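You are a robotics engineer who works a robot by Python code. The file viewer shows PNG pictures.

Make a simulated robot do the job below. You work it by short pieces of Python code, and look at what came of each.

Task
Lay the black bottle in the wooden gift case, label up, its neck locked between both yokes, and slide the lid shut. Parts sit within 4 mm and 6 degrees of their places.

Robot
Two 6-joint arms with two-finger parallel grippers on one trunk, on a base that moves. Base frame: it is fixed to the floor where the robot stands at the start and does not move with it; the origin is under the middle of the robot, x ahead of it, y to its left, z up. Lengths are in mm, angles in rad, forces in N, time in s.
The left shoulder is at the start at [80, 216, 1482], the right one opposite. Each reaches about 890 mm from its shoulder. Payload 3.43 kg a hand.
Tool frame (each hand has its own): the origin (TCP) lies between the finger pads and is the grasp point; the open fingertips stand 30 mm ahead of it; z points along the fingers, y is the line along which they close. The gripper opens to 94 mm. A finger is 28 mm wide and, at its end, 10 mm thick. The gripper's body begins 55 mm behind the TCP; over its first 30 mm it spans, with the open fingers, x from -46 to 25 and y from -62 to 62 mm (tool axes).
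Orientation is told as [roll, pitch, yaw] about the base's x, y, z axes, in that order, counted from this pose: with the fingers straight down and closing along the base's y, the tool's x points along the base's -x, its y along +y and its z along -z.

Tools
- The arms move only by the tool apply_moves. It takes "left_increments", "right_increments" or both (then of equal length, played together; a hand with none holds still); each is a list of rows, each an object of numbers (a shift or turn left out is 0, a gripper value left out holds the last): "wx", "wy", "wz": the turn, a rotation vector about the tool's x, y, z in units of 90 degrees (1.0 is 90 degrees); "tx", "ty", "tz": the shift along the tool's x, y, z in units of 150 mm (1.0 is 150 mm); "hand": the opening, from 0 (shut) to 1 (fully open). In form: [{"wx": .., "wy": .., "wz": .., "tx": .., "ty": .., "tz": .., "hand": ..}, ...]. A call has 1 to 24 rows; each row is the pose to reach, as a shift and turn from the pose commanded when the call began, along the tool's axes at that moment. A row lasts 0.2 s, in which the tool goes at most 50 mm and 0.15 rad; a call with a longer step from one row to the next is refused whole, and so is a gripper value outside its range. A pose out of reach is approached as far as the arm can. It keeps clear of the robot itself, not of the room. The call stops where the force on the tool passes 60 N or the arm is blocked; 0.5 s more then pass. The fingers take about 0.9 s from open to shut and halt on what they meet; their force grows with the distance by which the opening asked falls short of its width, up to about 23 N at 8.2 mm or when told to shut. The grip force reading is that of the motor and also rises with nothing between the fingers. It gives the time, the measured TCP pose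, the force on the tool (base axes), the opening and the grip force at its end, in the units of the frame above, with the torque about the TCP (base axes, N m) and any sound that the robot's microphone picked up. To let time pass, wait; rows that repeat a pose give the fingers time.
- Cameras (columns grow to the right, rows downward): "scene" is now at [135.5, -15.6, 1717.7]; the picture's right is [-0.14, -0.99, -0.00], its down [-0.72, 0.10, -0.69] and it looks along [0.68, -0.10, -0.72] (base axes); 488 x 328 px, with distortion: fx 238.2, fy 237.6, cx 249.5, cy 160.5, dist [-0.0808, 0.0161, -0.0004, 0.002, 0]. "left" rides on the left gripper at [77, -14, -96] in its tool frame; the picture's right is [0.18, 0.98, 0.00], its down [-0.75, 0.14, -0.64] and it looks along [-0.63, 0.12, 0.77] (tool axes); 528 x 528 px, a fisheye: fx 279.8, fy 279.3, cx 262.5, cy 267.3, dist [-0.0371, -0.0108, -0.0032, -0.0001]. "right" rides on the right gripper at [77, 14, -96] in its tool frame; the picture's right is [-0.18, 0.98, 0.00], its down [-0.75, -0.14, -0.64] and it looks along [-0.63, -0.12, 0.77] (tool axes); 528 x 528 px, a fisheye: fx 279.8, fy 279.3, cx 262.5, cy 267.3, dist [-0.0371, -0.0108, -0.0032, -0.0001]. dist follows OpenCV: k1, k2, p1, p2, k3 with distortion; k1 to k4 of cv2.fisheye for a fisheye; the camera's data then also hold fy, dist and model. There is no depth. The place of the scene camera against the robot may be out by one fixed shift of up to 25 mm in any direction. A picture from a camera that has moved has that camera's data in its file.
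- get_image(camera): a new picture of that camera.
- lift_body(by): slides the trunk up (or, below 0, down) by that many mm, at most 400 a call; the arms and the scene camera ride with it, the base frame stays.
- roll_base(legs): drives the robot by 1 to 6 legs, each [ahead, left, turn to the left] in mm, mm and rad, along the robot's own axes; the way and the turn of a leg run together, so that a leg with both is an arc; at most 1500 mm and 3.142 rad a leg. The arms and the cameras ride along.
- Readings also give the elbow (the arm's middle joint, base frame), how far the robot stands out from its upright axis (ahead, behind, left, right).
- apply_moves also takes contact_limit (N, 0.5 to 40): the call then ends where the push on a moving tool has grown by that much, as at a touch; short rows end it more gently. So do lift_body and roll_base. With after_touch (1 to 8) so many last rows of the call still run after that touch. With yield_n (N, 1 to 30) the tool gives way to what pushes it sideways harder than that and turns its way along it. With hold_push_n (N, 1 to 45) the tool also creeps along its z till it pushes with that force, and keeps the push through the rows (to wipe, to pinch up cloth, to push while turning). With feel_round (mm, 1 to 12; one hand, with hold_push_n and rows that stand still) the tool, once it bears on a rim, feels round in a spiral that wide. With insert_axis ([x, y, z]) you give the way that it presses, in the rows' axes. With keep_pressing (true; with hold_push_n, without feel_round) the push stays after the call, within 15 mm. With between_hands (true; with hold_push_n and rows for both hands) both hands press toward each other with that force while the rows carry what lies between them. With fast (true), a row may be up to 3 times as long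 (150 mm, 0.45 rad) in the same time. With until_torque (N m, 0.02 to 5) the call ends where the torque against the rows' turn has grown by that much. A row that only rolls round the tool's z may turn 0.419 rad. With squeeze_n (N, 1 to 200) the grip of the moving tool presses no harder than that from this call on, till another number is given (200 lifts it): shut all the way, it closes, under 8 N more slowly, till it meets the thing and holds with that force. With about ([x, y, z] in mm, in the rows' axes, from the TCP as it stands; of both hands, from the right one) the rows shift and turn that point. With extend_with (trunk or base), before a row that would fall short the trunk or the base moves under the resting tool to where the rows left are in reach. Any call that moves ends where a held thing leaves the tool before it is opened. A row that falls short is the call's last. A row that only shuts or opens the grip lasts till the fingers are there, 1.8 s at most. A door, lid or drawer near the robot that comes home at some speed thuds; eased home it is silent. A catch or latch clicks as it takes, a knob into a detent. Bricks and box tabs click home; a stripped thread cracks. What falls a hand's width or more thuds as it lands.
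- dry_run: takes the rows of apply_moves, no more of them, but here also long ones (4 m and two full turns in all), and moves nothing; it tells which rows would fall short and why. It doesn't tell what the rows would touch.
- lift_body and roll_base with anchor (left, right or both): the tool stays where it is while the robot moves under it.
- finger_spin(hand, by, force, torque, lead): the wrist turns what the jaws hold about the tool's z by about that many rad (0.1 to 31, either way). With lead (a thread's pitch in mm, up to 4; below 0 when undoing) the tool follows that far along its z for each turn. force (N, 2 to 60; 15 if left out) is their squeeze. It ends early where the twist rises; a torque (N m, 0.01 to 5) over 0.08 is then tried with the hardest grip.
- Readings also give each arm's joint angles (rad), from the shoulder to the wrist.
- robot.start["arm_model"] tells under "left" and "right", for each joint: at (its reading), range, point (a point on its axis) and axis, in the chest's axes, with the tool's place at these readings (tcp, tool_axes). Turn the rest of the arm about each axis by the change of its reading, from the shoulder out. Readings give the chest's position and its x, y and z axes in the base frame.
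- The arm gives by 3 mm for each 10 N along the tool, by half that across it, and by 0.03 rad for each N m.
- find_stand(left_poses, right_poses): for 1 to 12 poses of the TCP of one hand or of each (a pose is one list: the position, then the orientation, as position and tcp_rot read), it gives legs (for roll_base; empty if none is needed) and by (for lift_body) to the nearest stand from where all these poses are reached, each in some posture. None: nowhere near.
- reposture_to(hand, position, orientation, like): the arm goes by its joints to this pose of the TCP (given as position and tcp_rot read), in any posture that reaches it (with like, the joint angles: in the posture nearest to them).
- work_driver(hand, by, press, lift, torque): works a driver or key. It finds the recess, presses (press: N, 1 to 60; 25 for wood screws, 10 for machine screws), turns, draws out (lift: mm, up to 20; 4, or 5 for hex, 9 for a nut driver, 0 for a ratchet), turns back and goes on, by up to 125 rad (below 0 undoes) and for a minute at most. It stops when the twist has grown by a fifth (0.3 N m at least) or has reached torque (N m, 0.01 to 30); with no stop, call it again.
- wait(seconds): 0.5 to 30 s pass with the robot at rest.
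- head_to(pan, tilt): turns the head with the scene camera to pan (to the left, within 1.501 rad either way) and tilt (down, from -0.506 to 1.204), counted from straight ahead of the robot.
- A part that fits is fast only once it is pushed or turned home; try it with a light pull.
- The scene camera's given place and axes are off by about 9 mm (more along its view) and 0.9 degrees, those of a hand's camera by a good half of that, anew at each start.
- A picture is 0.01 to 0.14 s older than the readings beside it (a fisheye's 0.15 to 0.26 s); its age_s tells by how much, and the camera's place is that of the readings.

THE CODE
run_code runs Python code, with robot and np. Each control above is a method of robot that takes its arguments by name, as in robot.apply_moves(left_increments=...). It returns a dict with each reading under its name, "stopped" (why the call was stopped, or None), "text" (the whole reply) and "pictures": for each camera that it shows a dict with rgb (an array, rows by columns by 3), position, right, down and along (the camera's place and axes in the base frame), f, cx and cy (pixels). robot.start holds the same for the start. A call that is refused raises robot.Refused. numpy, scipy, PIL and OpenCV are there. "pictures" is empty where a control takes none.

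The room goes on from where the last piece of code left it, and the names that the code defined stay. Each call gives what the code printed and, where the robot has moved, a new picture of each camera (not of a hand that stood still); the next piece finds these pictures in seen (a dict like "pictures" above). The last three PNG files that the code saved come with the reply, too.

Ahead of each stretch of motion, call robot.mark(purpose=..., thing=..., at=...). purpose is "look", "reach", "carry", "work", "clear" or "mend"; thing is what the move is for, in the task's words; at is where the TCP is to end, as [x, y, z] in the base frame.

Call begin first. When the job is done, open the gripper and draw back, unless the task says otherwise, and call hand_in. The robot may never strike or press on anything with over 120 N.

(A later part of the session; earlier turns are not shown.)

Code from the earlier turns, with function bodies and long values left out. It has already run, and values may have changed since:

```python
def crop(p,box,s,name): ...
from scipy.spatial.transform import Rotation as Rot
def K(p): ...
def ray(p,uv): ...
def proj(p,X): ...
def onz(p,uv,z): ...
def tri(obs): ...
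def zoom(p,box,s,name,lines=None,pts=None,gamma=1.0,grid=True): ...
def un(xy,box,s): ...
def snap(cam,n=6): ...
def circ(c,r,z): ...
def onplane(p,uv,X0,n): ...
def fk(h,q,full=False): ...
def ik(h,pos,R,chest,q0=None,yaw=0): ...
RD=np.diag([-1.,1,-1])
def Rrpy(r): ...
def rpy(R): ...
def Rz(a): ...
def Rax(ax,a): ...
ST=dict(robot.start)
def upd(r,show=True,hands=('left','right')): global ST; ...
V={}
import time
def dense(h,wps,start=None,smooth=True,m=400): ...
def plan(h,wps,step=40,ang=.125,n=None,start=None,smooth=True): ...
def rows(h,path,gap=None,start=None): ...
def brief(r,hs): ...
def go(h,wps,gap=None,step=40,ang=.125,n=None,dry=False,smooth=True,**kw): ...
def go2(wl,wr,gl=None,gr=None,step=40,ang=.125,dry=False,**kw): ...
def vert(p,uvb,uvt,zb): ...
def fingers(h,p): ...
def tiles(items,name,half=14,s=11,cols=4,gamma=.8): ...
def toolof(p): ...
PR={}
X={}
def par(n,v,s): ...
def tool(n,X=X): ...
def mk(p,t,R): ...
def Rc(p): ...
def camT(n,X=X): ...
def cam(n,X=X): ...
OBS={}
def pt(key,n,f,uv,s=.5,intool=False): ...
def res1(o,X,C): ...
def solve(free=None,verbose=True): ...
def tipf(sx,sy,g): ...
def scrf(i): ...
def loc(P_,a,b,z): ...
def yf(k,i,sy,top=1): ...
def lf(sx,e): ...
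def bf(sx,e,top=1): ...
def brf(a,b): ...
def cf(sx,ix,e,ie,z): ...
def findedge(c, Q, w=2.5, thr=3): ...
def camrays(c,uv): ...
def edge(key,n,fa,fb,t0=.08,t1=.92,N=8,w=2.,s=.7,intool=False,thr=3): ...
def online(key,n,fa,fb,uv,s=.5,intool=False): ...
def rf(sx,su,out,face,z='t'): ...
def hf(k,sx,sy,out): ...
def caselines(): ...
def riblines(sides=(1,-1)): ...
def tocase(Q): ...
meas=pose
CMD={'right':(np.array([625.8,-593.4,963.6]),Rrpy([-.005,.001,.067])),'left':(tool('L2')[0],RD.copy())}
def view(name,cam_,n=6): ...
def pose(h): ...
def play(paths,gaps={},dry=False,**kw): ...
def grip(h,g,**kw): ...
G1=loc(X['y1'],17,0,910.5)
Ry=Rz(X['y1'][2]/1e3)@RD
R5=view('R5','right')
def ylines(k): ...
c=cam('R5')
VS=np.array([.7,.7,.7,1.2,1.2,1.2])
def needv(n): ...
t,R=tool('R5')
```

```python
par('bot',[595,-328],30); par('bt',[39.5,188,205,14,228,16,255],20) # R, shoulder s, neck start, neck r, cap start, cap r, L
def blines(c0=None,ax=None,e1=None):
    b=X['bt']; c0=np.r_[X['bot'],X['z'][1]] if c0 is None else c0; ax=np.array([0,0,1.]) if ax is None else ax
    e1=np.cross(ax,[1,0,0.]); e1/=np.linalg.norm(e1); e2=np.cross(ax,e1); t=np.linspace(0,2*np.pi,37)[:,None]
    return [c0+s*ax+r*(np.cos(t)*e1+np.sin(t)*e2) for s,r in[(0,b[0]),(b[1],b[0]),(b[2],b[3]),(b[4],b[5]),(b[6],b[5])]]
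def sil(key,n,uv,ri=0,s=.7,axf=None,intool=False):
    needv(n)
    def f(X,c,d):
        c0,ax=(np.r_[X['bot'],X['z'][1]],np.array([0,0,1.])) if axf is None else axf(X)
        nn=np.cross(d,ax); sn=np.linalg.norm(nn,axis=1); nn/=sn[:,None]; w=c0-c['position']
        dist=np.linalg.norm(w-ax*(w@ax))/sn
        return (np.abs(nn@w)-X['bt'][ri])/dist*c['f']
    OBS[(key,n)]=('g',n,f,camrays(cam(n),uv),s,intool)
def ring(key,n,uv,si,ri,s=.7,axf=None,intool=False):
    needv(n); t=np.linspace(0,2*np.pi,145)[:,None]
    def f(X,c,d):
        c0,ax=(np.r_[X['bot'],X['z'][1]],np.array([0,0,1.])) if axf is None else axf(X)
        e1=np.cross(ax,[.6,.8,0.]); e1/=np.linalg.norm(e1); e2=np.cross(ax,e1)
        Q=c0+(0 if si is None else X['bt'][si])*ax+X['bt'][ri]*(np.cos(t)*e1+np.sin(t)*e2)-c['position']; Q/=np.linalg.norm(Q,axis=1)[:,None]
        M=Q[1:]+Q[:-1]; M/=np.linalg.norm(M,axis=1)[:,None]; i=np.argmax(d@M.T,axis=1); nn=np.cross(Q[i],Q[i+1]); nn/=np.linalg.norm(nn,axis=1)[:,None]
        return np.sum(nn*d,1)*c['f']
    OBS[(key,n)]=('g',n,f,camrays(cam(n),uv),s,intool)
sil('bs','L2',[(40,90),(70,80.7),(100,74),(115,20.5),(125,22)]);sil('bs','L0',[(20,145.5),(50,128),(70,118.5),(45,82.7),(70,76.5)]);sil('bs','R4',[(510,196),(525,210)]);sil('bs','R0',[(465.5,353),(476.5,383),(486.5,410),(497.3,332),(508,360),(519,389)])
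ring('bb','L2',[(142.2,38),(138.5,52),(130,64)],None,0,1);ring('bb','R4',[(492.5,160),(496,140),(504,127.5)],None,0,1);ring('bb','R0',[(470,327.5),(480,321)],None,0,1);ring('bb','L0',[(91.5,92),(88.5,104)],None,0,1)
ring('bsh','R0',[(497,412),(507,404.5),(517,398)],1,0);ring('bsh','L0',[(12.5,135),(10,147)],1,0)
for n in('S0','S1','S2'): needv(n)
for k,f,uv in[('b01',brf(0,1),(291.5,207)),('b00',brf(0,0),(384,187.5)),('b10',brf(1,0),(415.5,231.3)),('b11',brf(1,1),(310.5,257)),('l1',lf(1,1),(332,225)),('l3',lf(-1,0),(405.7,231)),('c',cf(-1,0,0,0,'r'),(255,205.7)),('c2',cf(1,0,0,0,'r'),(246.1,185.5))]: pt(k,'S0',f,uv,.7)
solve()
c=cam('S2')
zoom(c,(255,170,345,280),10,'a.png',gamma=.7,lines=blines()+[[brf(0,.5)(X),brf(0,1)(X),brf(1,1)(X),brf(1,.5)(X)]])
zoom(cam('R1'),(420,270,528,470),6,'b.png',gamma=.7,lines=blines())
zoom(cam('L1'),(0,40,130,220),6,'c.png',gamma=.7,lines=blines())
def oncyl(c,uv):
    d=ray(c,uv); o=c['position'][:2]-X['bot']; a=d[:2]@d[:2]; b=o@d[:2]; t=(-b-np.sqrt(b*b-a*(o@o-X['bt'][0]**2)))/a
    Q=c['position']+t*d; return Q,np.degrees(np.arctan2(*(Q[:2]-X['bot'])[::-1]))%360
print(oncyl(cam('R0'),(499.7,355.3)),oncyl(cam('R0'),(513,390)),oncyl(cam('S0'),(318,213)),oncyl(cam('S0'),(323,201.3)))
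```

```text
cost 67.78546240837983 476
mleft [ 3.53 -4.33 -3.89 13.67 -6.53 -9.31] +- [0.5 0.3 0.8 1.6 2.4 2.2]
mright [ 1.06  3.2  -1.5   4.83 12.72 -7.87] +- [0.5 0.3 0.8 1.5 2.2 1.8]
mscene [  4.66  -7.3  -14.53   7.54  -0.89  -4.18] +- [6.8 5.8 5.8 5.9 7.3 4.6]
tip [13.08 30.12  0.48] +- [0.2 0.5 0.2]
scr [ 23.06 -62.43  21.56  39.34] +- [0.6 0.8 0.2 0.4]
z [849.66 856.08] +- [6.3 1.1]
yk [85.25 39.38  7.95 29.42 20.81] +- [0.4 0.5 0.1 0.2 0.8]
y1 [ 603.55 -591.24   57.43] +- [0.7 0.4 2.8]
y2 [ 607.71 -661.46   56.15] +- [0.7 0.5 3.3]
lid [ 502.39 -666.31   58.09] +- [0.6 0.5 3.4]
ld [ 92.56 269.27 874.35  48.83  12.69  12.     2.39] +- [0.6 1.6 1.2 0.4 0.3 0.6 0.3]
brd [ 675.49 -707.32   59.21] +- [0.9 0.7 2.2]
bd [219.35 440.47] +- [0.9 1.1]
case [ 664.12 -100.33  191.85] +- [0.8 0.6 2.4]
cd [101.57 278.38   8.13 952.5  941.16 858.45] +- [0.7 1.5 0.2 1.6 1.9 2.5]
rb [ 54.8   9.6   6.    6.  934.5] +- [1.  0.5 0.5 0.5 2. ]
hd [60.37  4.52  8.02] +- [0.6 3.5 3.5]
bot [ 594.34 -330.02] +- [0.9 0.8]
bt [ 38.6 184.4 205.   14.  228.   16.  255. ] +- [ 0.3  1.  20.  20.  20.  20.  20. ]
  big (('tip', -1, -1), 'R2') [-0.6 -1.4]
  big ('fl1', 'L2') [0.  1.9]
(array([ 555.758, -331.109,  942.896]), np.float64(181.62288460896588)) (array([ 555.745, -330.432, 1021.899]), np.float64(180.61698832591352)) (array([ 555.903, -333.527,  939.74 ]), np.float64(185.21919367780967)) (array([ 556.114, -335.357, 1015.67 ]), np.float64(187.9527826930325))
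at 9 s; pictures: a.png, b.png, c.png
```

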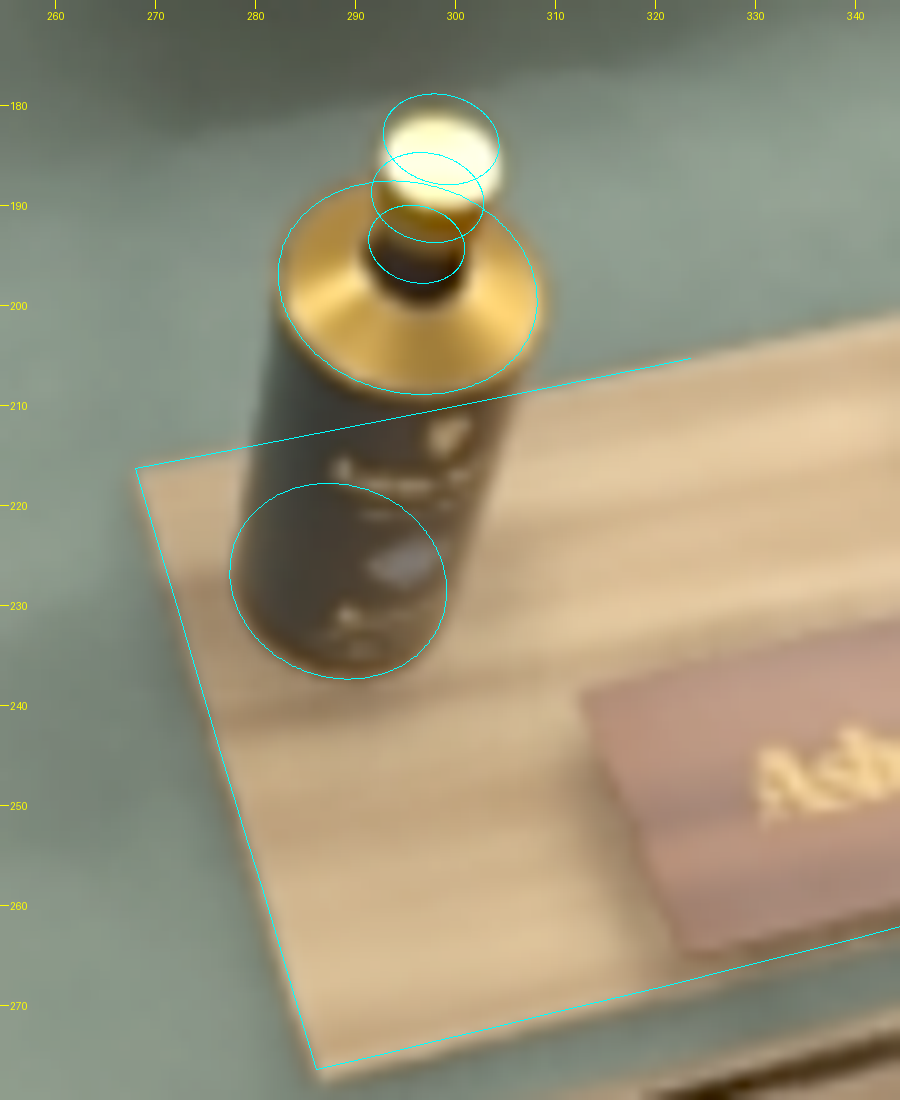

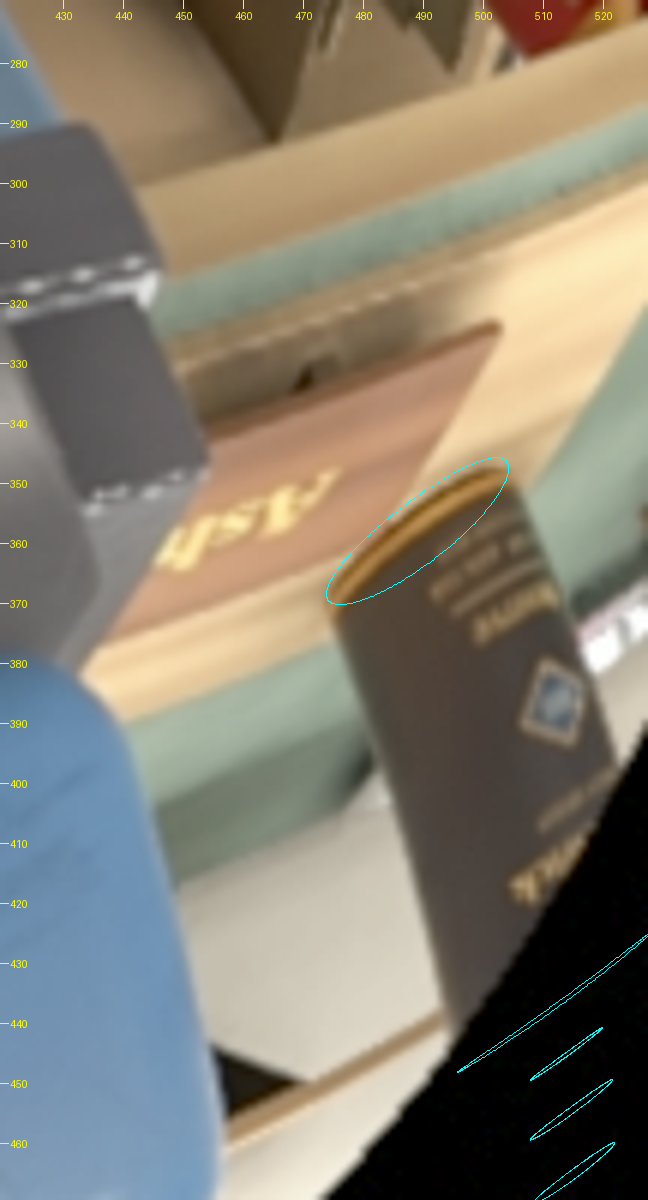

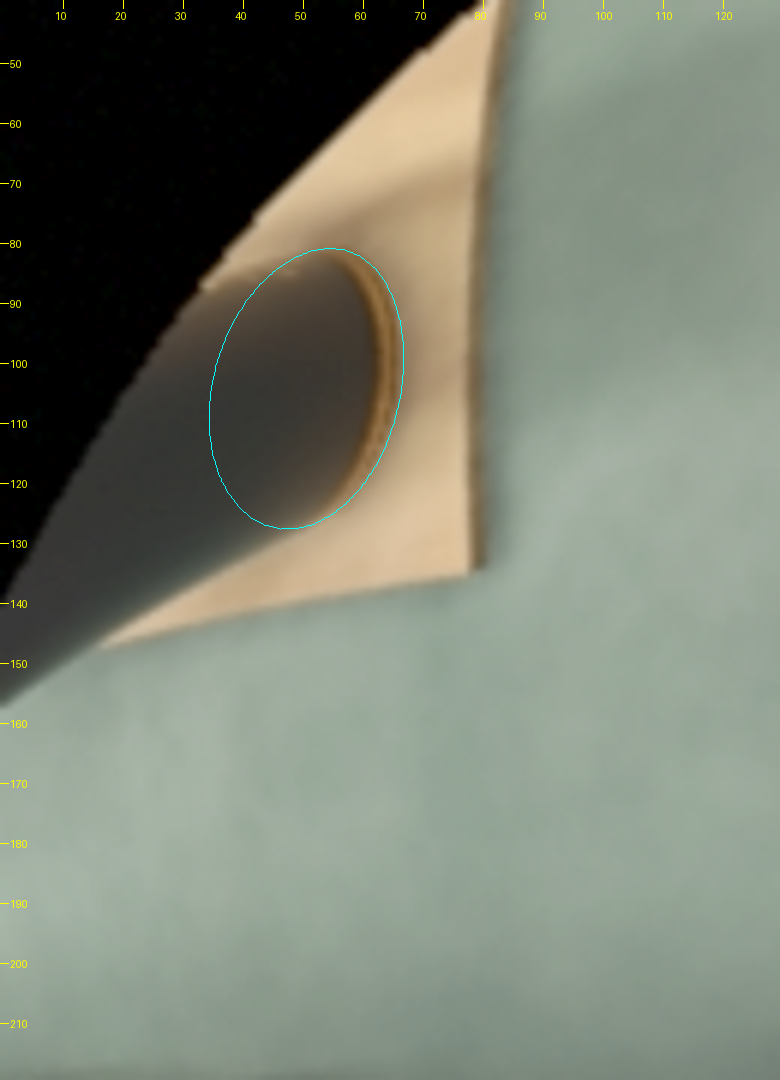

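```python
chest=np.array(ST['chest position']); print(chest,ST['left_joint angles'])
def axes():
    a=X['case'][2]/1e3; return np.array([-np.sin(a),np.cos(a),0]),np.array([np.cos(a),np.sin(a),0])
U,Vv=axes(); Z=np.array([0,0,1.])
def Rxz(x,z):
    x=np.array(x,float);z=np.array(z,float); return np.array([x,np.cross(z,x),z]).T
def chk(h,path,q0,every=1,ch=None):
    q=np.array(q0); ch=chest if ch is None else ch
    for i,(p,R) in enumerate(path):
        q,e=ik(h,p,R,ch,q)
        if i%every==0 or e>1 or i==len(path)-1:
            pts=fk(h,q,True)[2]+ch; print(i,np.round(p),q.round(2),'err %.1f'%e,'elb',pts[3].round(),'wr',pts[5].round())
    return q
la=np.radians(3); ap=np.array([np.cos(la),np.sin(la),0])
Rb=Rxz(-Z,ap); Gb=np.r_[X['bot'],856+232]-18*ap
def lay(th,u0,dz=0,sg=232,d=18,R=38.6):
    n=-U*np.cos(th)+Z*np.sin(th); m=U*np.sin(th)+Z*np.cos(th)
    c=loc(X['case'],0,u0,X['cd'][5]+dz)
    return c+sg*n+(R+d)*m,Rxz(-n,-m)
p1=plan('left',[((560,-190,1080),Rz(-.3)@Rax([0,1,0],-.8)@RD),(Gb-90*ap,Rb),(Gb,Rb)])
q=chk('left',p1,ST['left_joint angles'],2)
up=(Gb+[0,0,115],Rb); ov=lay(np.pi/2,270-77-8,115)
p2=plan('left',[up,ov],start=p1[-1]); q=chk('left',p2,q,2)
p3=[lay(np.radians(t),270-77*np.sin(np.radians(t))-8) for t in range(90,-1,-10)]; q=chk('left',p3,q)
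```

```text
[  69.6 -113.9 1412.3] [-0.37, 0.834, 0.0, 1.157, 0.0, -1.991, 0.372]
0 [ 696. -120. 1085.] [-0.39  0.77  0.    1.28 -0.01 -1.99  0.36] err 0.0 elb [ 407.   -4. 1178.] wr [ 684. -118. 1290.]
2 [ 645. -136. 1082.] [-0.48  0.53  0.    1.68 -0.08 -1.93  0.33] err 0.0 elb [ 341.    3. 1119.] wr [ 588. -124. 1279.]
4 [ 601. -158. 1081.] [-0.59  0.34  0.    1.92 -0.17 -1.76  0.32] err 0.0 elb [ 279.   15. 1083.] wr [ 502. -133. 1258.]
6 [ 566. -184. 1080.] [-0.72  0.18  0.    2.05 -0.29 -1.53  0.34] err 0.0 elb [ 226.   35. 1063.] wr [ 431. -144. 1229.]
8 [ 536. -224. 1081.] [-0.92  0.11  0.    2.02 -0.6  -1.34  0.58] err 0.0 elb [ 196.   40. 1056.] wr [ 369. -189. 1195.]
10 [ 509. -280. 1084.] [-1.14  0.16  0.    1.83 -1.   -1.28  0.92] err 0.0 elb [ 190.   15. 1061.] wr [ 318. -261. 1157.]
12 [ 490. -326. 1087.] [-1.26  0.27  0.    1.55 -1.35 -1.3   1.25] err 0.0 elb [ 190.  -23. 1073.] wr [ 287. -325. 1115.]
14 [ 517. -335. 1088.] [-1.22  0.34  0.    1.36 -1.53 -1.28  1.43] err 0.0 elb [ 203.  -45. 1084.] wr [ 313. -346. 1088.]
16 [ 576. -331. 1088.] [-1.11  0.4   0.    1.26 -1.53 -1.16  1.46] err 0.0 elb [ 228.  -56. 1094.] wr [ 372. -342. 1088.]
0 [ 576. -331. 1107.] [-1.11  0.4   0.    1.32 -1.5  -1.16  1.4 ] err 0.0 elb [ 229.  -56. 1094.] wr [ 372. -342. 1107.]
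2 [ 576. -331. 1183.] [-1.11  0.44  0.    1.51 -1.41 -1.19  1.16] err 0.0 elb [ 233.  -66. 1100.] wr [ 372. -342. 1183.]
4 [ 577. -323. 1204.] [-1.06  0.36  0.    1.71 -1.23 -1.02  0.98] err 0.0 elb [ 228.  -38. 1086.] wr [ 374. -297. 1204.]
6 [ 580. -286. 1204.] [-0.92  0.2   0.    1.94 -0.86 -0.78  0.69] err 0.0 elb [ 215.   15. 1065.] wr [ 389. -214. 1204.]
8 [ 586. -224. 1205.] [-0.67  0.06  0.    2.12 -0.11 -0.61  0.09] err 0.0 elb [ 195.   66. 1053.] wr [ 417. -108. 1205.]
10 [ 593. -148. 1205.] [-0.32  0.01  0.    2.19  0.74 -0.77 -0.58] err 0.0 elb [ 186.   90. 1050.] wr [ 451.    1. 1205.]
12 [ 599.  -72. 1205.] [-0.01  0.05  0.    2.13  1.2  -1.1  -0.87] err 0.0 elb [ 205.  101. 1053.] wr [ 486.   99. 1205.]
14 [ 606.    4. 1205.] [ 0.23  0.17  0.    1.99  1.46 -1.41 -0.98] err 0.0 elb [ 243.  124. 1061.] wr [ 521.  190. 1205.]
16 [ 613.   80. 1205.] [ 0.41  0.31  0.    1.78  1.63 -1.67 -1.05] err 0.0 elb [ 284.  160. 1079.] wr [ 554.  276. 1205.]
18 [ 618.  137. 1205.] [ 0.5   0.44  0.    1.58  1.71 -1.85 -1.1 ] err 0.0 elb [ 314.  193. 1101.] wr [ 579.  338. 1205.]
0 [ 618.  137. 1090.] [ 0.5   0.39  0.    1.3   1.61 -1.88 -1.45] err 0.0 elb [ 299.  184. 1091.] wr [ 579.  338. 1090.]
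1 [ 626.   98. 1097.] [ 0.42  0.36  0.    1.47  1.46 -1.83 -1.35] err 0.0 elb [ 298.  168. 1086.] wr [ 587.  296. 1132.]
2 [ 633.   60. 1096.] [ 0.32  0.36  0.    1.58  1.28 -1.81 -1.26] err 0.0 elb [ 302.  152. 1086.] wr [ 596.  249. 1166.]
3 [ 640.   26. 1088.] [ 0.21  0.37  0.    1.65  1.1  -1.8  -1.19] err 0.0 elb [ 310.  136. 1087.] wr [ 606.  200. 1190.]
4 [ 646.   -5. 1073.] [ 0.1   0.38  0.    1.67  0.9  -1.81 -1.14] err 0.0 elb [ 318.  119. 1090.] wr [ 616.  149. 1204.]
5 [ 651.  -30. 1051.] [-0.01  0.41  0.    1.64  0.71 -1.81 -1.11] err 0.0 elb [ 327.  101. 1094.] wr [ 625.   99. 1208.]
6 [ 654.  -50. 1023.] [-0.11  0.43  0.    1.58  0.51 -1.81 -1.1 ] err 0.0 elb [ 334.   82. 1099.] wr [ 635.   50. 1201.]
7 [657. -64. 991.] [-0.19  0.46  0.    1.48  0.33 -1.79 -1.09] err 0.0 elb [ 340.   65. 1104.] wr [ 644.    5. 1184.]
8 [658. -71. 954.] [-0.27  0.49  0.    1.34  0.16 -1.75 -1.08] err 0.0 elb [ 346.   48. 1111.] wr [ 652.  -36. 1156.]
9 [658. -71. 915.] [-0.33  0.54  0.    1.15 -0.   -1.69 -1.05] err 0.0 elb [ 356.   32. 1121.] wr [ 658.  -71. 1120.]
at 9 s; pictures: none, as the robot has not moved
```

```python
wl=[((560,-190,1080),Rz(-.3)@Rax([0,1,0],-.8)@RD),(Gb-80*ap,Rb)]
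wr=[(G1+[0,0,30],Ry),(G1+[0,0,95],Ry)]
d=go2(wl,wr,dry=True)
d=play({'left':p1+p2+p3},dry=True)
```

```text
15 rows; left hand would fall short: row 11, 12, 13, 14, 15 (row 11: the arm would meet the robot's body; short by 22.0 mm and 0.105 rad; no clear posture reaches the last pose from here; it does with the base -141.0 mm ahead and -141.0 to the left; with extend_with the robot looks for a place from which the rows are in reach)
46 rows; left hand would fall short: row 6, 7, 8, 9, 10, 11, 12 (row 6: the arm would meet the robot's body; short by 45.0 mm and 0.175 rad; another posture of the arm reaches the last pose; with extend_with the robot looks for a place from which the rows are in reach)
at 9 s; pictures: scene
```

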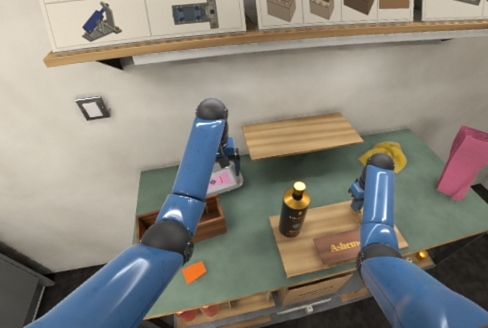

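```python
wlA=[((650,-200,1130),Rz(-.2)@Rax([0,1,0],-.8)@RD),(Gb+[5,15,60],Rax([0,1,0],.12)@Rb),(Gb,Rb)]
pA=plan('left',wlA); d=play({'left':pA},dry=True); q=chk('left',pA,ST['left_joint angles'],2)
for dx in (0,20,40,60):
    print(dx); d=play({'left':pA[::2]+[(Gb,Rb),(Gb-dx*ap,Rb)]},dry=True)
print('carry')
mid=((680,-120,1210),Rz(-.72)@Rb)
p2=plan('left',[(Gb+[0,0,25],Rb),(Gb+[50,60,95],Rz(-.2)@Rb),mid,ov],start=pA[-1])
d=play({'left':pA[::3]+[pA[-1]]+p2[::2]+p3[::2]},dry=True); q=chk('left',p2,q,2)
```

```text
15 rows; left hand would fall short: row 12, 13, 14, 15 (row 12: the arm would meet the robot's body; short by 18.0 mm and 0.105 rad; no clear posture reaches the last pose from here; it does with the base -100.0 mm ahead and 0.0 to the left; it does with the tool turned by [0.0, 0.0, -0.524] rad about the base axes; with extend_with the robot looks for a place from which the rows are in reach)
0 [ 705. -121. 1090.] [-0.39  0.8   0.    1.23 -0.02 -1.97  0.37] err 0.0 elb [ 415.   -6. 1188.] wr [ 693. -120. 1295.]
2 [ 690. -142. 1106.] [-0.46  0.67  0.    1.51 -0.1  -1.89  0.34] err 0.0 elb [ 377.  -10. 1151.] wr [ 630. -134. 1302.]
4 [ 672. -168. 1119.] [-0.54  0.55  0.    1.71 -0.19 -1.75  0.33] err 0.0 elb [ 338.  -12. 1122.] wr [ 568. -150. 1295.]
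6 [ 652. -197. 1129.] [-0.64  0.43  0.    1.84 -0.31 -1.55  0.34] err 0.0 elb [ 298.   -9. 1099.] wr [ 511. -169. 1275.]
8 [ 627. -236. 1138.] [-0.81  0.37  0.    1.84 -0.59 -1.37  0.53] err 0.0 elb [ 263.  -17. 1088.] wr [ 454. -217. 1247.]
10 [ 598. -283. 1145.] [-0.98  0.36  0.    1.72 -0.95 -1.25  0.82] err 0.0 elb [ 241.  -34. 1087.] wr [ 405. -279. 1212.]
12 [ 580. -319. 1145.] [-1.09  0.4   0.    1.51 -1.32 -1.2   1.15] err 0.0 elb [ 231.  -54. 1094.] wr [ 377. -330. 1166.]
14 [ 576. -331. 1088.] [-1.11  0.4   0.    1.26 -1.53 -1.16  1.46] err 0.0 elb [ 228.  -56. 1094.] wr [ 372. -342. 1088.]
0
10 rows; left hand would fall short: row 7, 8, 9, 10 (row 7: the arm would meet the robot's body; short by 36.0 mm and 0.227 rad; no clear posture reaches the last pose from here; it does with the base -100.0 mm ahead and 0.0 to the left; it does with the tool turned by [0.0, 0.0, -0.524] rad about the base axes; with extend_with the robot looks for a place from which the rows are in reach)
20
10 rows; left hand would fall short: row 7, 8, 9, 10 (row 7: the arm would meet the robot's body; short by 36.0 mm and 0.227 rad; no clear posture reaches the last pose from here; it does with the base -100.0 mm ahead and 0.0 to the left; it does with the tool turned by [0.0, 0.0, -0.524] rad about the base axes; with extend_with the robot looks for a place from which the rows are in reach)
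40
10 rows; left hand would fall short: row 7, 8, 9, 10 (row 7: the arm would meet the robot's body; short by 36.0 mm and 0.227 rad; no clear posture reaches the last pose from here; it does with the base -71.0 mm ahead and -71.0 to the left; with extend_with the robot looks for a place from which the rows are in reach)
60
10 rows; left hand would fall short: row 7, 8, 9, 10 (row 7: the arm would meet the robot's body; short by 36.0 mm and 0.227 rad; no clear posture reaches the last pose from here; it does with the base -141.0 mm ahead and -141.0 to the left; with extend_with the robot looks for a place from which the rows are in reach)
carry
19 rows; left hand would fall short: row 5, 6, 7, 8 (row 5: the arm would meet the robot's body; short by 37.0 mm and 0.209 rad; another posture of the arm reaches the last pose; with extend_with the robot looks for a place from which the rows are in reach)
0 [ 576. -331. 1107.] [-1.11  0.4   0.    1.32 -1.5  -1.16  1.4 ] err 0.0 elb [ 229.  -56. 1094.] wr [ 372. -342. 1107.]
2 [ 605. -299. 1165.] [-0.99  0.33  0.    1.62 -1.29 -0.97  1.1 ] err 0.0 elb [ 233.  -26. 1082.] wr [ 401. -284. 1165.]
4 [ 642. -243. 1192.] [-0.78  0.23  0.    1.85 -0.86 -0.71  0.72] err 0.0 elb [ 234.   18. 1068.] wr [ 444. -190. 1193.]
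6 [ 671. -174. 1206.] [-0.48  0.18  0.    1.98  0.02 -0.58 -0.02] err 0.0 elb [ 238.   56. 1062.] wr [ 490.  -77. 1206.]
8 [ 680. -100. 1210.] [-0.17  0.17  0.    1.99  0.83 -0.79 -0.66] err 0.0 elb [ 247.   85. 1062.] wr [ 526.   36. 1210.]
10 [ 673.  -24. 1210.] [ 0.1   0.23  0.    1.92  1.26 -1.13 -0.93] err 0.0 elb [ 267.  114. 1068.] wr [ 553.  142. 1210.]
12 [ 656.   50. 1209.] [ 0.31  0.32  0.    1.78  1.51 -1.47 -1.04] err 0.0 elb [ 292.  147. 1080.] wr [ 571.  237. 1209.]
14 [ 627.  120. 1206.] [ 0.47  0.42  0.    1.62  1.68 -1.78 -1.09] err 0.0 elb [ 311.  184. 1096.] wr [ 579.  319. 1206.]
15 [ 618.  137. 1205.] [ 0.5   0.44  0.    1.58  1.71 -1.85 -1.1 ] err 0.0 elb [ 314.  193. 1101.] wr [ 579.  338. 1205.]
at 9 s; pictures: scene
```

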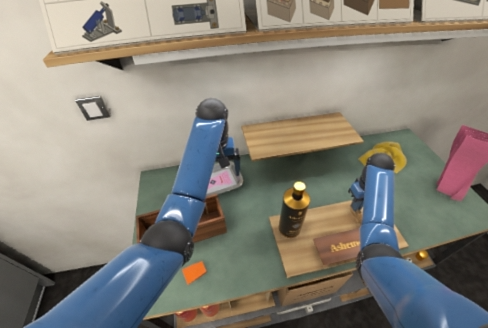

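```python
Rcase=Rz(X['case'][2]/1e3)@RD
qR=np.array(ST['right_joint angles']); qB=np.array([-1.11,.4,0,1.26,-1.53,-1.16,1.46])
keyR={'slot':(loc(X['case'],17,54.8,912),Rcase),'slotup':(loc(X['case'],17,54.8,1025),Rcase),'mid':((660,-330,1020),Rcase),'y2':(loc(X['y2'],-25,0,911),Ry),'lid':(loc(X['lid'],0,9,905),Ry),'lidup':(loc(X['lid'],0,9,945),Ry),'lidstart':(loc(X['case'],0,-265,985),Rcase),'lidend':(loc(X['case'],0,9,977),Rcase)}
keyL={'grip':((Gb,Rb),qB),'pre':((Gb-40*ap+[0,0,30],Rb),qB),'over':(ov,[.5,.44,0,1.58,1.71,-1.85,-1.1]),'in':(p3[0],[.5,.44,0,1.58,1.71,-1.85,-1.1]),'t50':(p3[4],[.1,.38,0,1.67,.9,-1.81,-1.14]),'t20':(p3[7],[-.2,.38,0,1.67,.3,-1.81,-1.14]),'out':((p3[-1][0]+[0,0,80],p3[-1][1]),[-.33,.54,0,1.15,0,-1.69,-1.05]),'slotup':((loc(X['case'],0,54.8,1012),Rcase),ST['left_joint angles'])}
for ch in [(5,-114,1350),(10,-80,1360),(15,-60,1370),(25,-50,1385),(30,-30,1412),(20,-40,1412)]:
    ch=np.array(ch,float); s=str(ch)+'\n  R '
    for k,(p,R) in keyR.items():
        q,e=ik('right',p,R,ch,qR); s+=f"{k}:{e:.0f}/{q[3]:.2f}/{q[5]:.2f} "
    s+='\n  L '
    for k,((p,R),q0) in keyL.items():
        q,e=ik('left',p,R,ch,q0); el=fk('left',q,True)[2][3]; s+=f"{k}:{e:.0f}/{q[5]:.2f}/{np.hypot(*el[:2]):.0f} "
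    print(s)
```

```text
[   5. -114. 1350.]
  R slot:6/0.22/-1.32 slotup:0/0.72/-1.77 mid:9/1.28/-2.01 y2:0/0.91/-1.68 lid:0/1.32/-1.85 lidup:0/1.41/-1.96 lidstart:0/0.84/-1.77 lidend:0/0.88/-1.78 
  L grip:0/-1.06/198 pre:0/-1.15/181 over:0/-1.79/446 in:0/-1.82/425 t50:0/-1.83/397 t20:0/-1.82/377 out:0/-1.92/379 slotup:0/-1.99/382 
[  10.  -80. 1360.]
  R slot:0/0.48/-1.46 slotup:0/0.89/-1.84 mid:6/1.29/-2.01 y2:0/0.73/-1.58 lid:0/1.20/-1.79 lidup:0/1.30/-1.90 lidstart:0/0.84/-1.76 lidend:0/0.99/-1.82 
  L grip:0/-1.09/200 pre:0/-1.17/180 over:0/-1.74/426 in:0/-1.77/404 t50:0/-1.78/382 t20:0/-1.78/367 out:0/-1.87/372 slotup:0/-1.95/373 
[  15.  -60. 1370.]
  R slot:0/0.62/-1.51 slotup:0/0.97/-1.87 mid:3/1.30/-2.01 y2:0/0.58/-1.49 lid:0/1.12/-1.73 lidup:0/1.22/-1.85 lidstart:0/0.84/-1.74 lidend:0/1.05/-1.83 
  L grip:0/-1.12/201 pre:0/-1.19/180 over:0/-1.72/412 in:0/-1.74/390 t50:0/-1.75/372 t20:0/-1.74/360 out:0/-1.84/366 slotup:0/-1.92/366 
[  25.  -50. 1385.]
  R slot:0/0.70/-1.53 slotup:0/1.04/-1.88 mid:0/1.33/-2.00 y2:0/0.49/-1.43 lid:0/1.08/-1.69 lidup:0/1.19/-1.81 lidstart:0/0.88/-1.73 lidend:0/1.10/-1.82 
  L grip:0/-1.14/199 pre:0/-1.21/177 over:0/-1.71/397 in:0/-1.72/377 t50:0/-1.72/359 t20:0/-1.71/350 out:0/-1.82/357 slotup:0/-1.90/357 
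[  30.  -30. 1412.]
  R slot:0/0.69/-1.48 slotup:0/1.07/-1.84 mid:0/1.30/-1.94 y2:10/0.22/-1.21 lid:0/0.91/-1.57 lidup:0/1.05/-1.70 lidstart:0/0.81/-1.65 lidend:0/1.10/-1.78 
  L grip:0/-1.17/210 pre:0/-1.23/180 over:0/-1.68/379 in:0/-1.69/364 t50:0/-1.65/346 t20:0/-1.63/342 out:0/-1.73/352 slotup:0/-1.82/350 
[  20.  -40. 1412.]
  R slot:0/0.51/-1.39 slotup:0/0.98/-1.80 mid:0/1.25/-1.92 y2:10/0.22/-1.21 lid:0/0.91/-1.57 lidup:0/1.05/-1.70 lidstart:0/0.72/-1.61 lidend:0/1.02/-1.74 
  L grip:0/-1.15/211 pre:0/-1.20/182 over:0/-1.69/389 in:0/-1.70/376 t50:0/-1.65/354 t20:0/-1.62/350 out:0/-1.71/360 slotup:0/-1.81/357
at 9 s; pictures: none, as the robot has not moved
```

```python
robot.mark(purpose='carry',thing='lower yoke',at=[620,-590,1015])
r=go('right',[(G1+[0,0,105],Ry)],step=25)
R7=view('R7','right')
robot.mark(purpose='reach',thing='black bottle',at=Gb.round().tolist())
r=upd(robot.roll_base(legs=[[-58,49,0]]),False); brief(r,['left','right'])
r=upd(robot.lift_body(by=-50))
for h in CMD: CMD[h]=(CMD[h][0]+[-58,49,-50],CMD[h][1])
L3=view('L3','left');R8=view('R8','right');S3=view('S3','scene')
zoom(R7,(180,70,340,290),6,'a.png')
zoom(cam('L3'),(170,50,400,240),6,'b.png',gamma=.7,lines=caselines()+riblines())
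```

```text
t 10.8 stopped: None
right position=[621.2, -591.3, 1016.1] tcp_rot=[0.001, 0.002, 0.053] force=[-0.6, -0.6, -0.4] torque=[0.02, 0.01, 0.02] finger_gap=7.4 grip_force=23.1 joint angles=[0.508, 0.586, 0.0, 1.386, 0.002, -1.972, -0.56]
  >> right joints allow a turn about the tool's z of: [3.491, -2.443]
R7 tool [ 621.5 -591.5 1016. ] [0.    0.001 0.053] cmd [ 620.4 -590.6 1015.5] [0.    0.    0.055]
t 12.4 stopped: None
left position=[646.0, -64.8, 1087.7] tcp_rot=[-0.002, -0.002, 0.0] force=[-0.6, 0.6, 0.6] torque=[0.0, 0.02, -0.01] finger_gap=94.2 grip_force=0.2 joint angles=[-0.37, 0.833, 0.0, 1.159, 0.0, -1.991, 0.372]
right position=[559.8, -539.0, 1017.8] tcp_rot=[-0.002, -0.002, 0.055] force=[-0.3, 0.4, -0.7] torque=[0.0, 0.01, 0.02] finger_gap=7.4 grip_force=22.9 joint angles=[0.506, 0.585, 0.0, 1.388, 0.0, -1.972, -0.56]
t: 13.7
left_position: [649.7, -66.2, 1035.9]
left_tcp_rot: [0.0, -0.001, 0.0]
left_force: [-0.5, -0.2, 0.1]
left_torque: [-0.02, 0.0, 0.0]
left_finger_gap: 94.2
left_grip_force: 0.0
left_joint angles: [-0.37, 0.833, 0.0, 1.161, 0.0, -1.993, 0.37]
left_elbow: [361.0, 44.7, 1144.1]
right_position: [563.0, -541.4, 966.3]
right_tcp_rot: [0.0, 0.001, 0.053]
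right_force: [0.0, 0.0, 0.2]
right_torque: [0.0, -0.02, 0.02]
right_finger_gap: 7.4
right_grip_force: 23.1
right_joint angles: [0.506, 0.586, 0.0, 1.388, 0.002, -1.974, -0.559]
right_elbow: [293.3, -393.1, 1081.1]
trunk travel left (down, up): [-694.0, 146.0]
robot x, y, heading: [13.9, -66.7, 0.0]
stands out: [687.0, 361.0, 359.0, 527.0]
chest position: [12.1, -66.4, 1362.5]
chest axes: [[1.0, -0.0004, 0.0005], [0.0004, 1.0, -0.0004], [-0.0005, 0.0004, 1.0]]
head pan, tilt: [-0.145, 0.81]
L3 tool [ 649.5  -66.1 1036.1] [ 0. -0.  0.] cmd [ 651.1  -68.3 1036.3] [0. 0. 0.]
R8 tool [ 562.1 -541.4  966.4] [0.    0.    0.053] cmd [ 562.4 -541.6  965.5] [0.    0.    0.055]
at 14 s; pictures: scene, right, left, a.png, b.png
```

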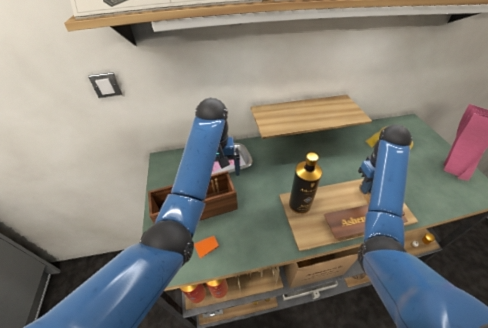

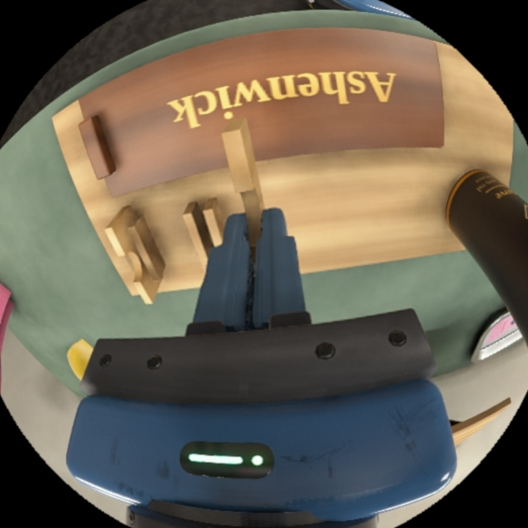

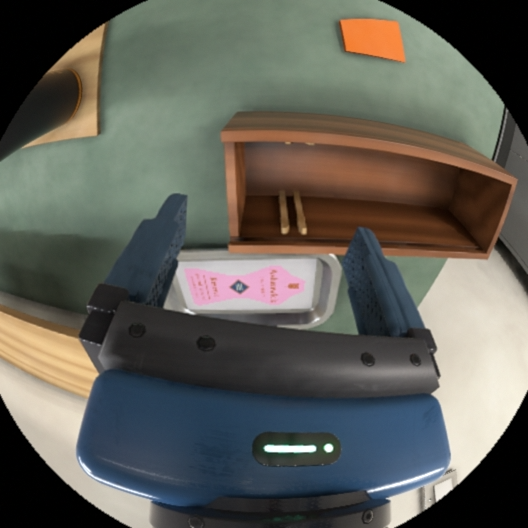

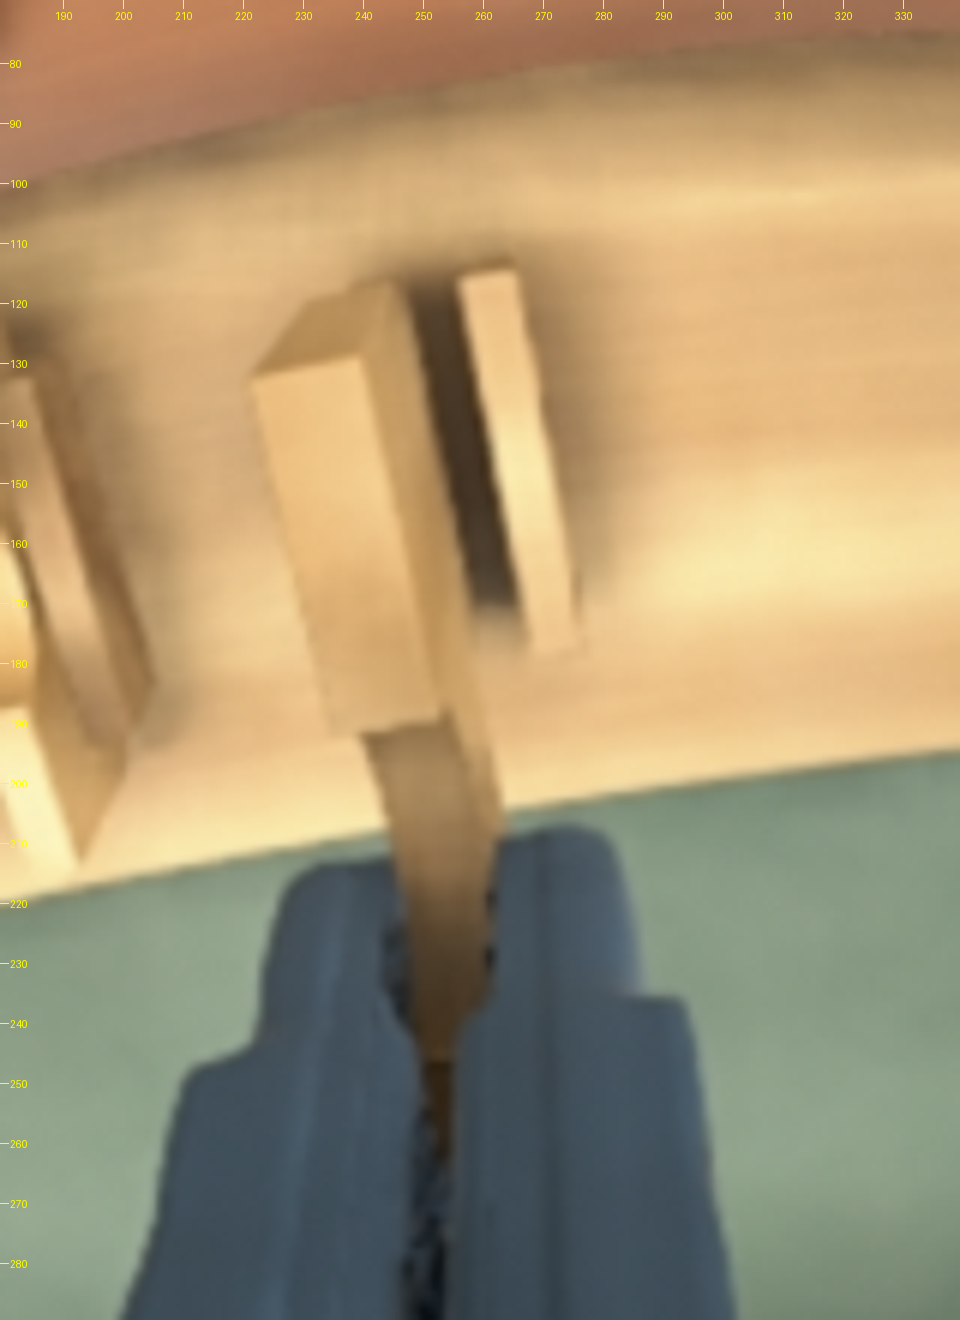

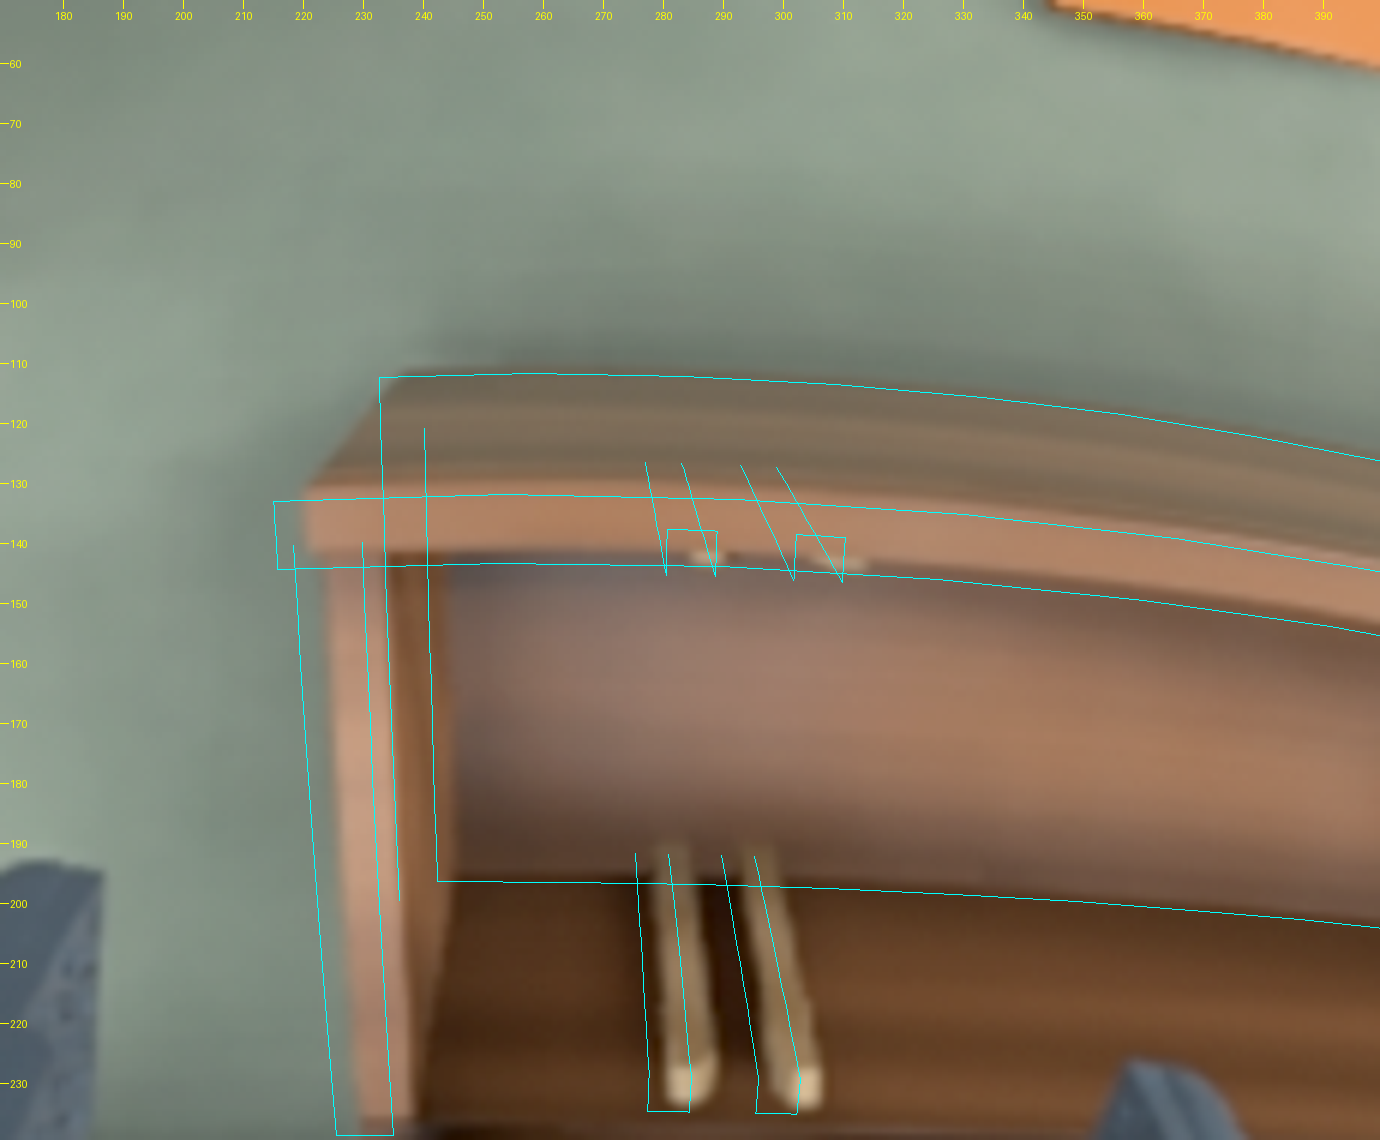

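```python
STAND={n:0 for n in('L0','L1','R0','R1','S0','S1')}; STAND.update({n:1 for n in('L2','S2','R2','R3','R4','R5','R6','R7')})
par('s0',np.zeros(3),np.array([3,3,3.]));par('s1',np.zeros(3),np.array([3,3,3.]))
def standfix(n,t,R,X):
    if n not in STAND: return t,R
    e=X['s%d'%STAND[n]]; c,s=np.cos(e[2]/1e3),np.sin(e[2]/1e3); Q=np.array([[c,-s,0],[s,c,0],[0,0,1]]); return Q@t+np.r_[e[:2],0],Q@R
def tool(n,X=X):
    p=V[n]
    if 'tool' not in p: p['tool']=toolof(p)
    t,R=p['tool']; e=X.get('v'+n,np.zeros(6))
    return standfix(n,t+e[:3],Rot.from_rotvec(e[3:]/1e3).as_matrix()@R,X)
c=cam('L3'); A=[(-1,0,0,0,'r'),(-1,1,0,0,'r'),(1,0,0,0,'r'),(1,1,0,0,'r'),(-1,0,1,0,'r'),(-1,1,1,1,'r'),(1,0,1,0,'r'),(1,1,1,1,'r'),(-1,0,0,0,'t'),(1,1,0,1,'f'),(1,1,1,1,'f')]
tiles([(L3,proj(c,cf(*a)(X)+[-1,2.5,-1])) for a in A]+[(L3,proj(c,brf(0,1)(X)))],'a.png')
c=cam('R8')
F8=[lf(-1,0),lf(1,0),lf(-1,1),lf(1,1),brf(1,0),brf(0,0),yf('y2',0,-1),yf('y2',3,1)]
tiles([(R8,proj(c,f(X))) for f in F8],'b.png')
zoom(c,(430,150,528,340),6,'c.png',gamma=.7,lines=blines())
```

```text
at 14 s; pictures: a.png, b.png, c.png
```

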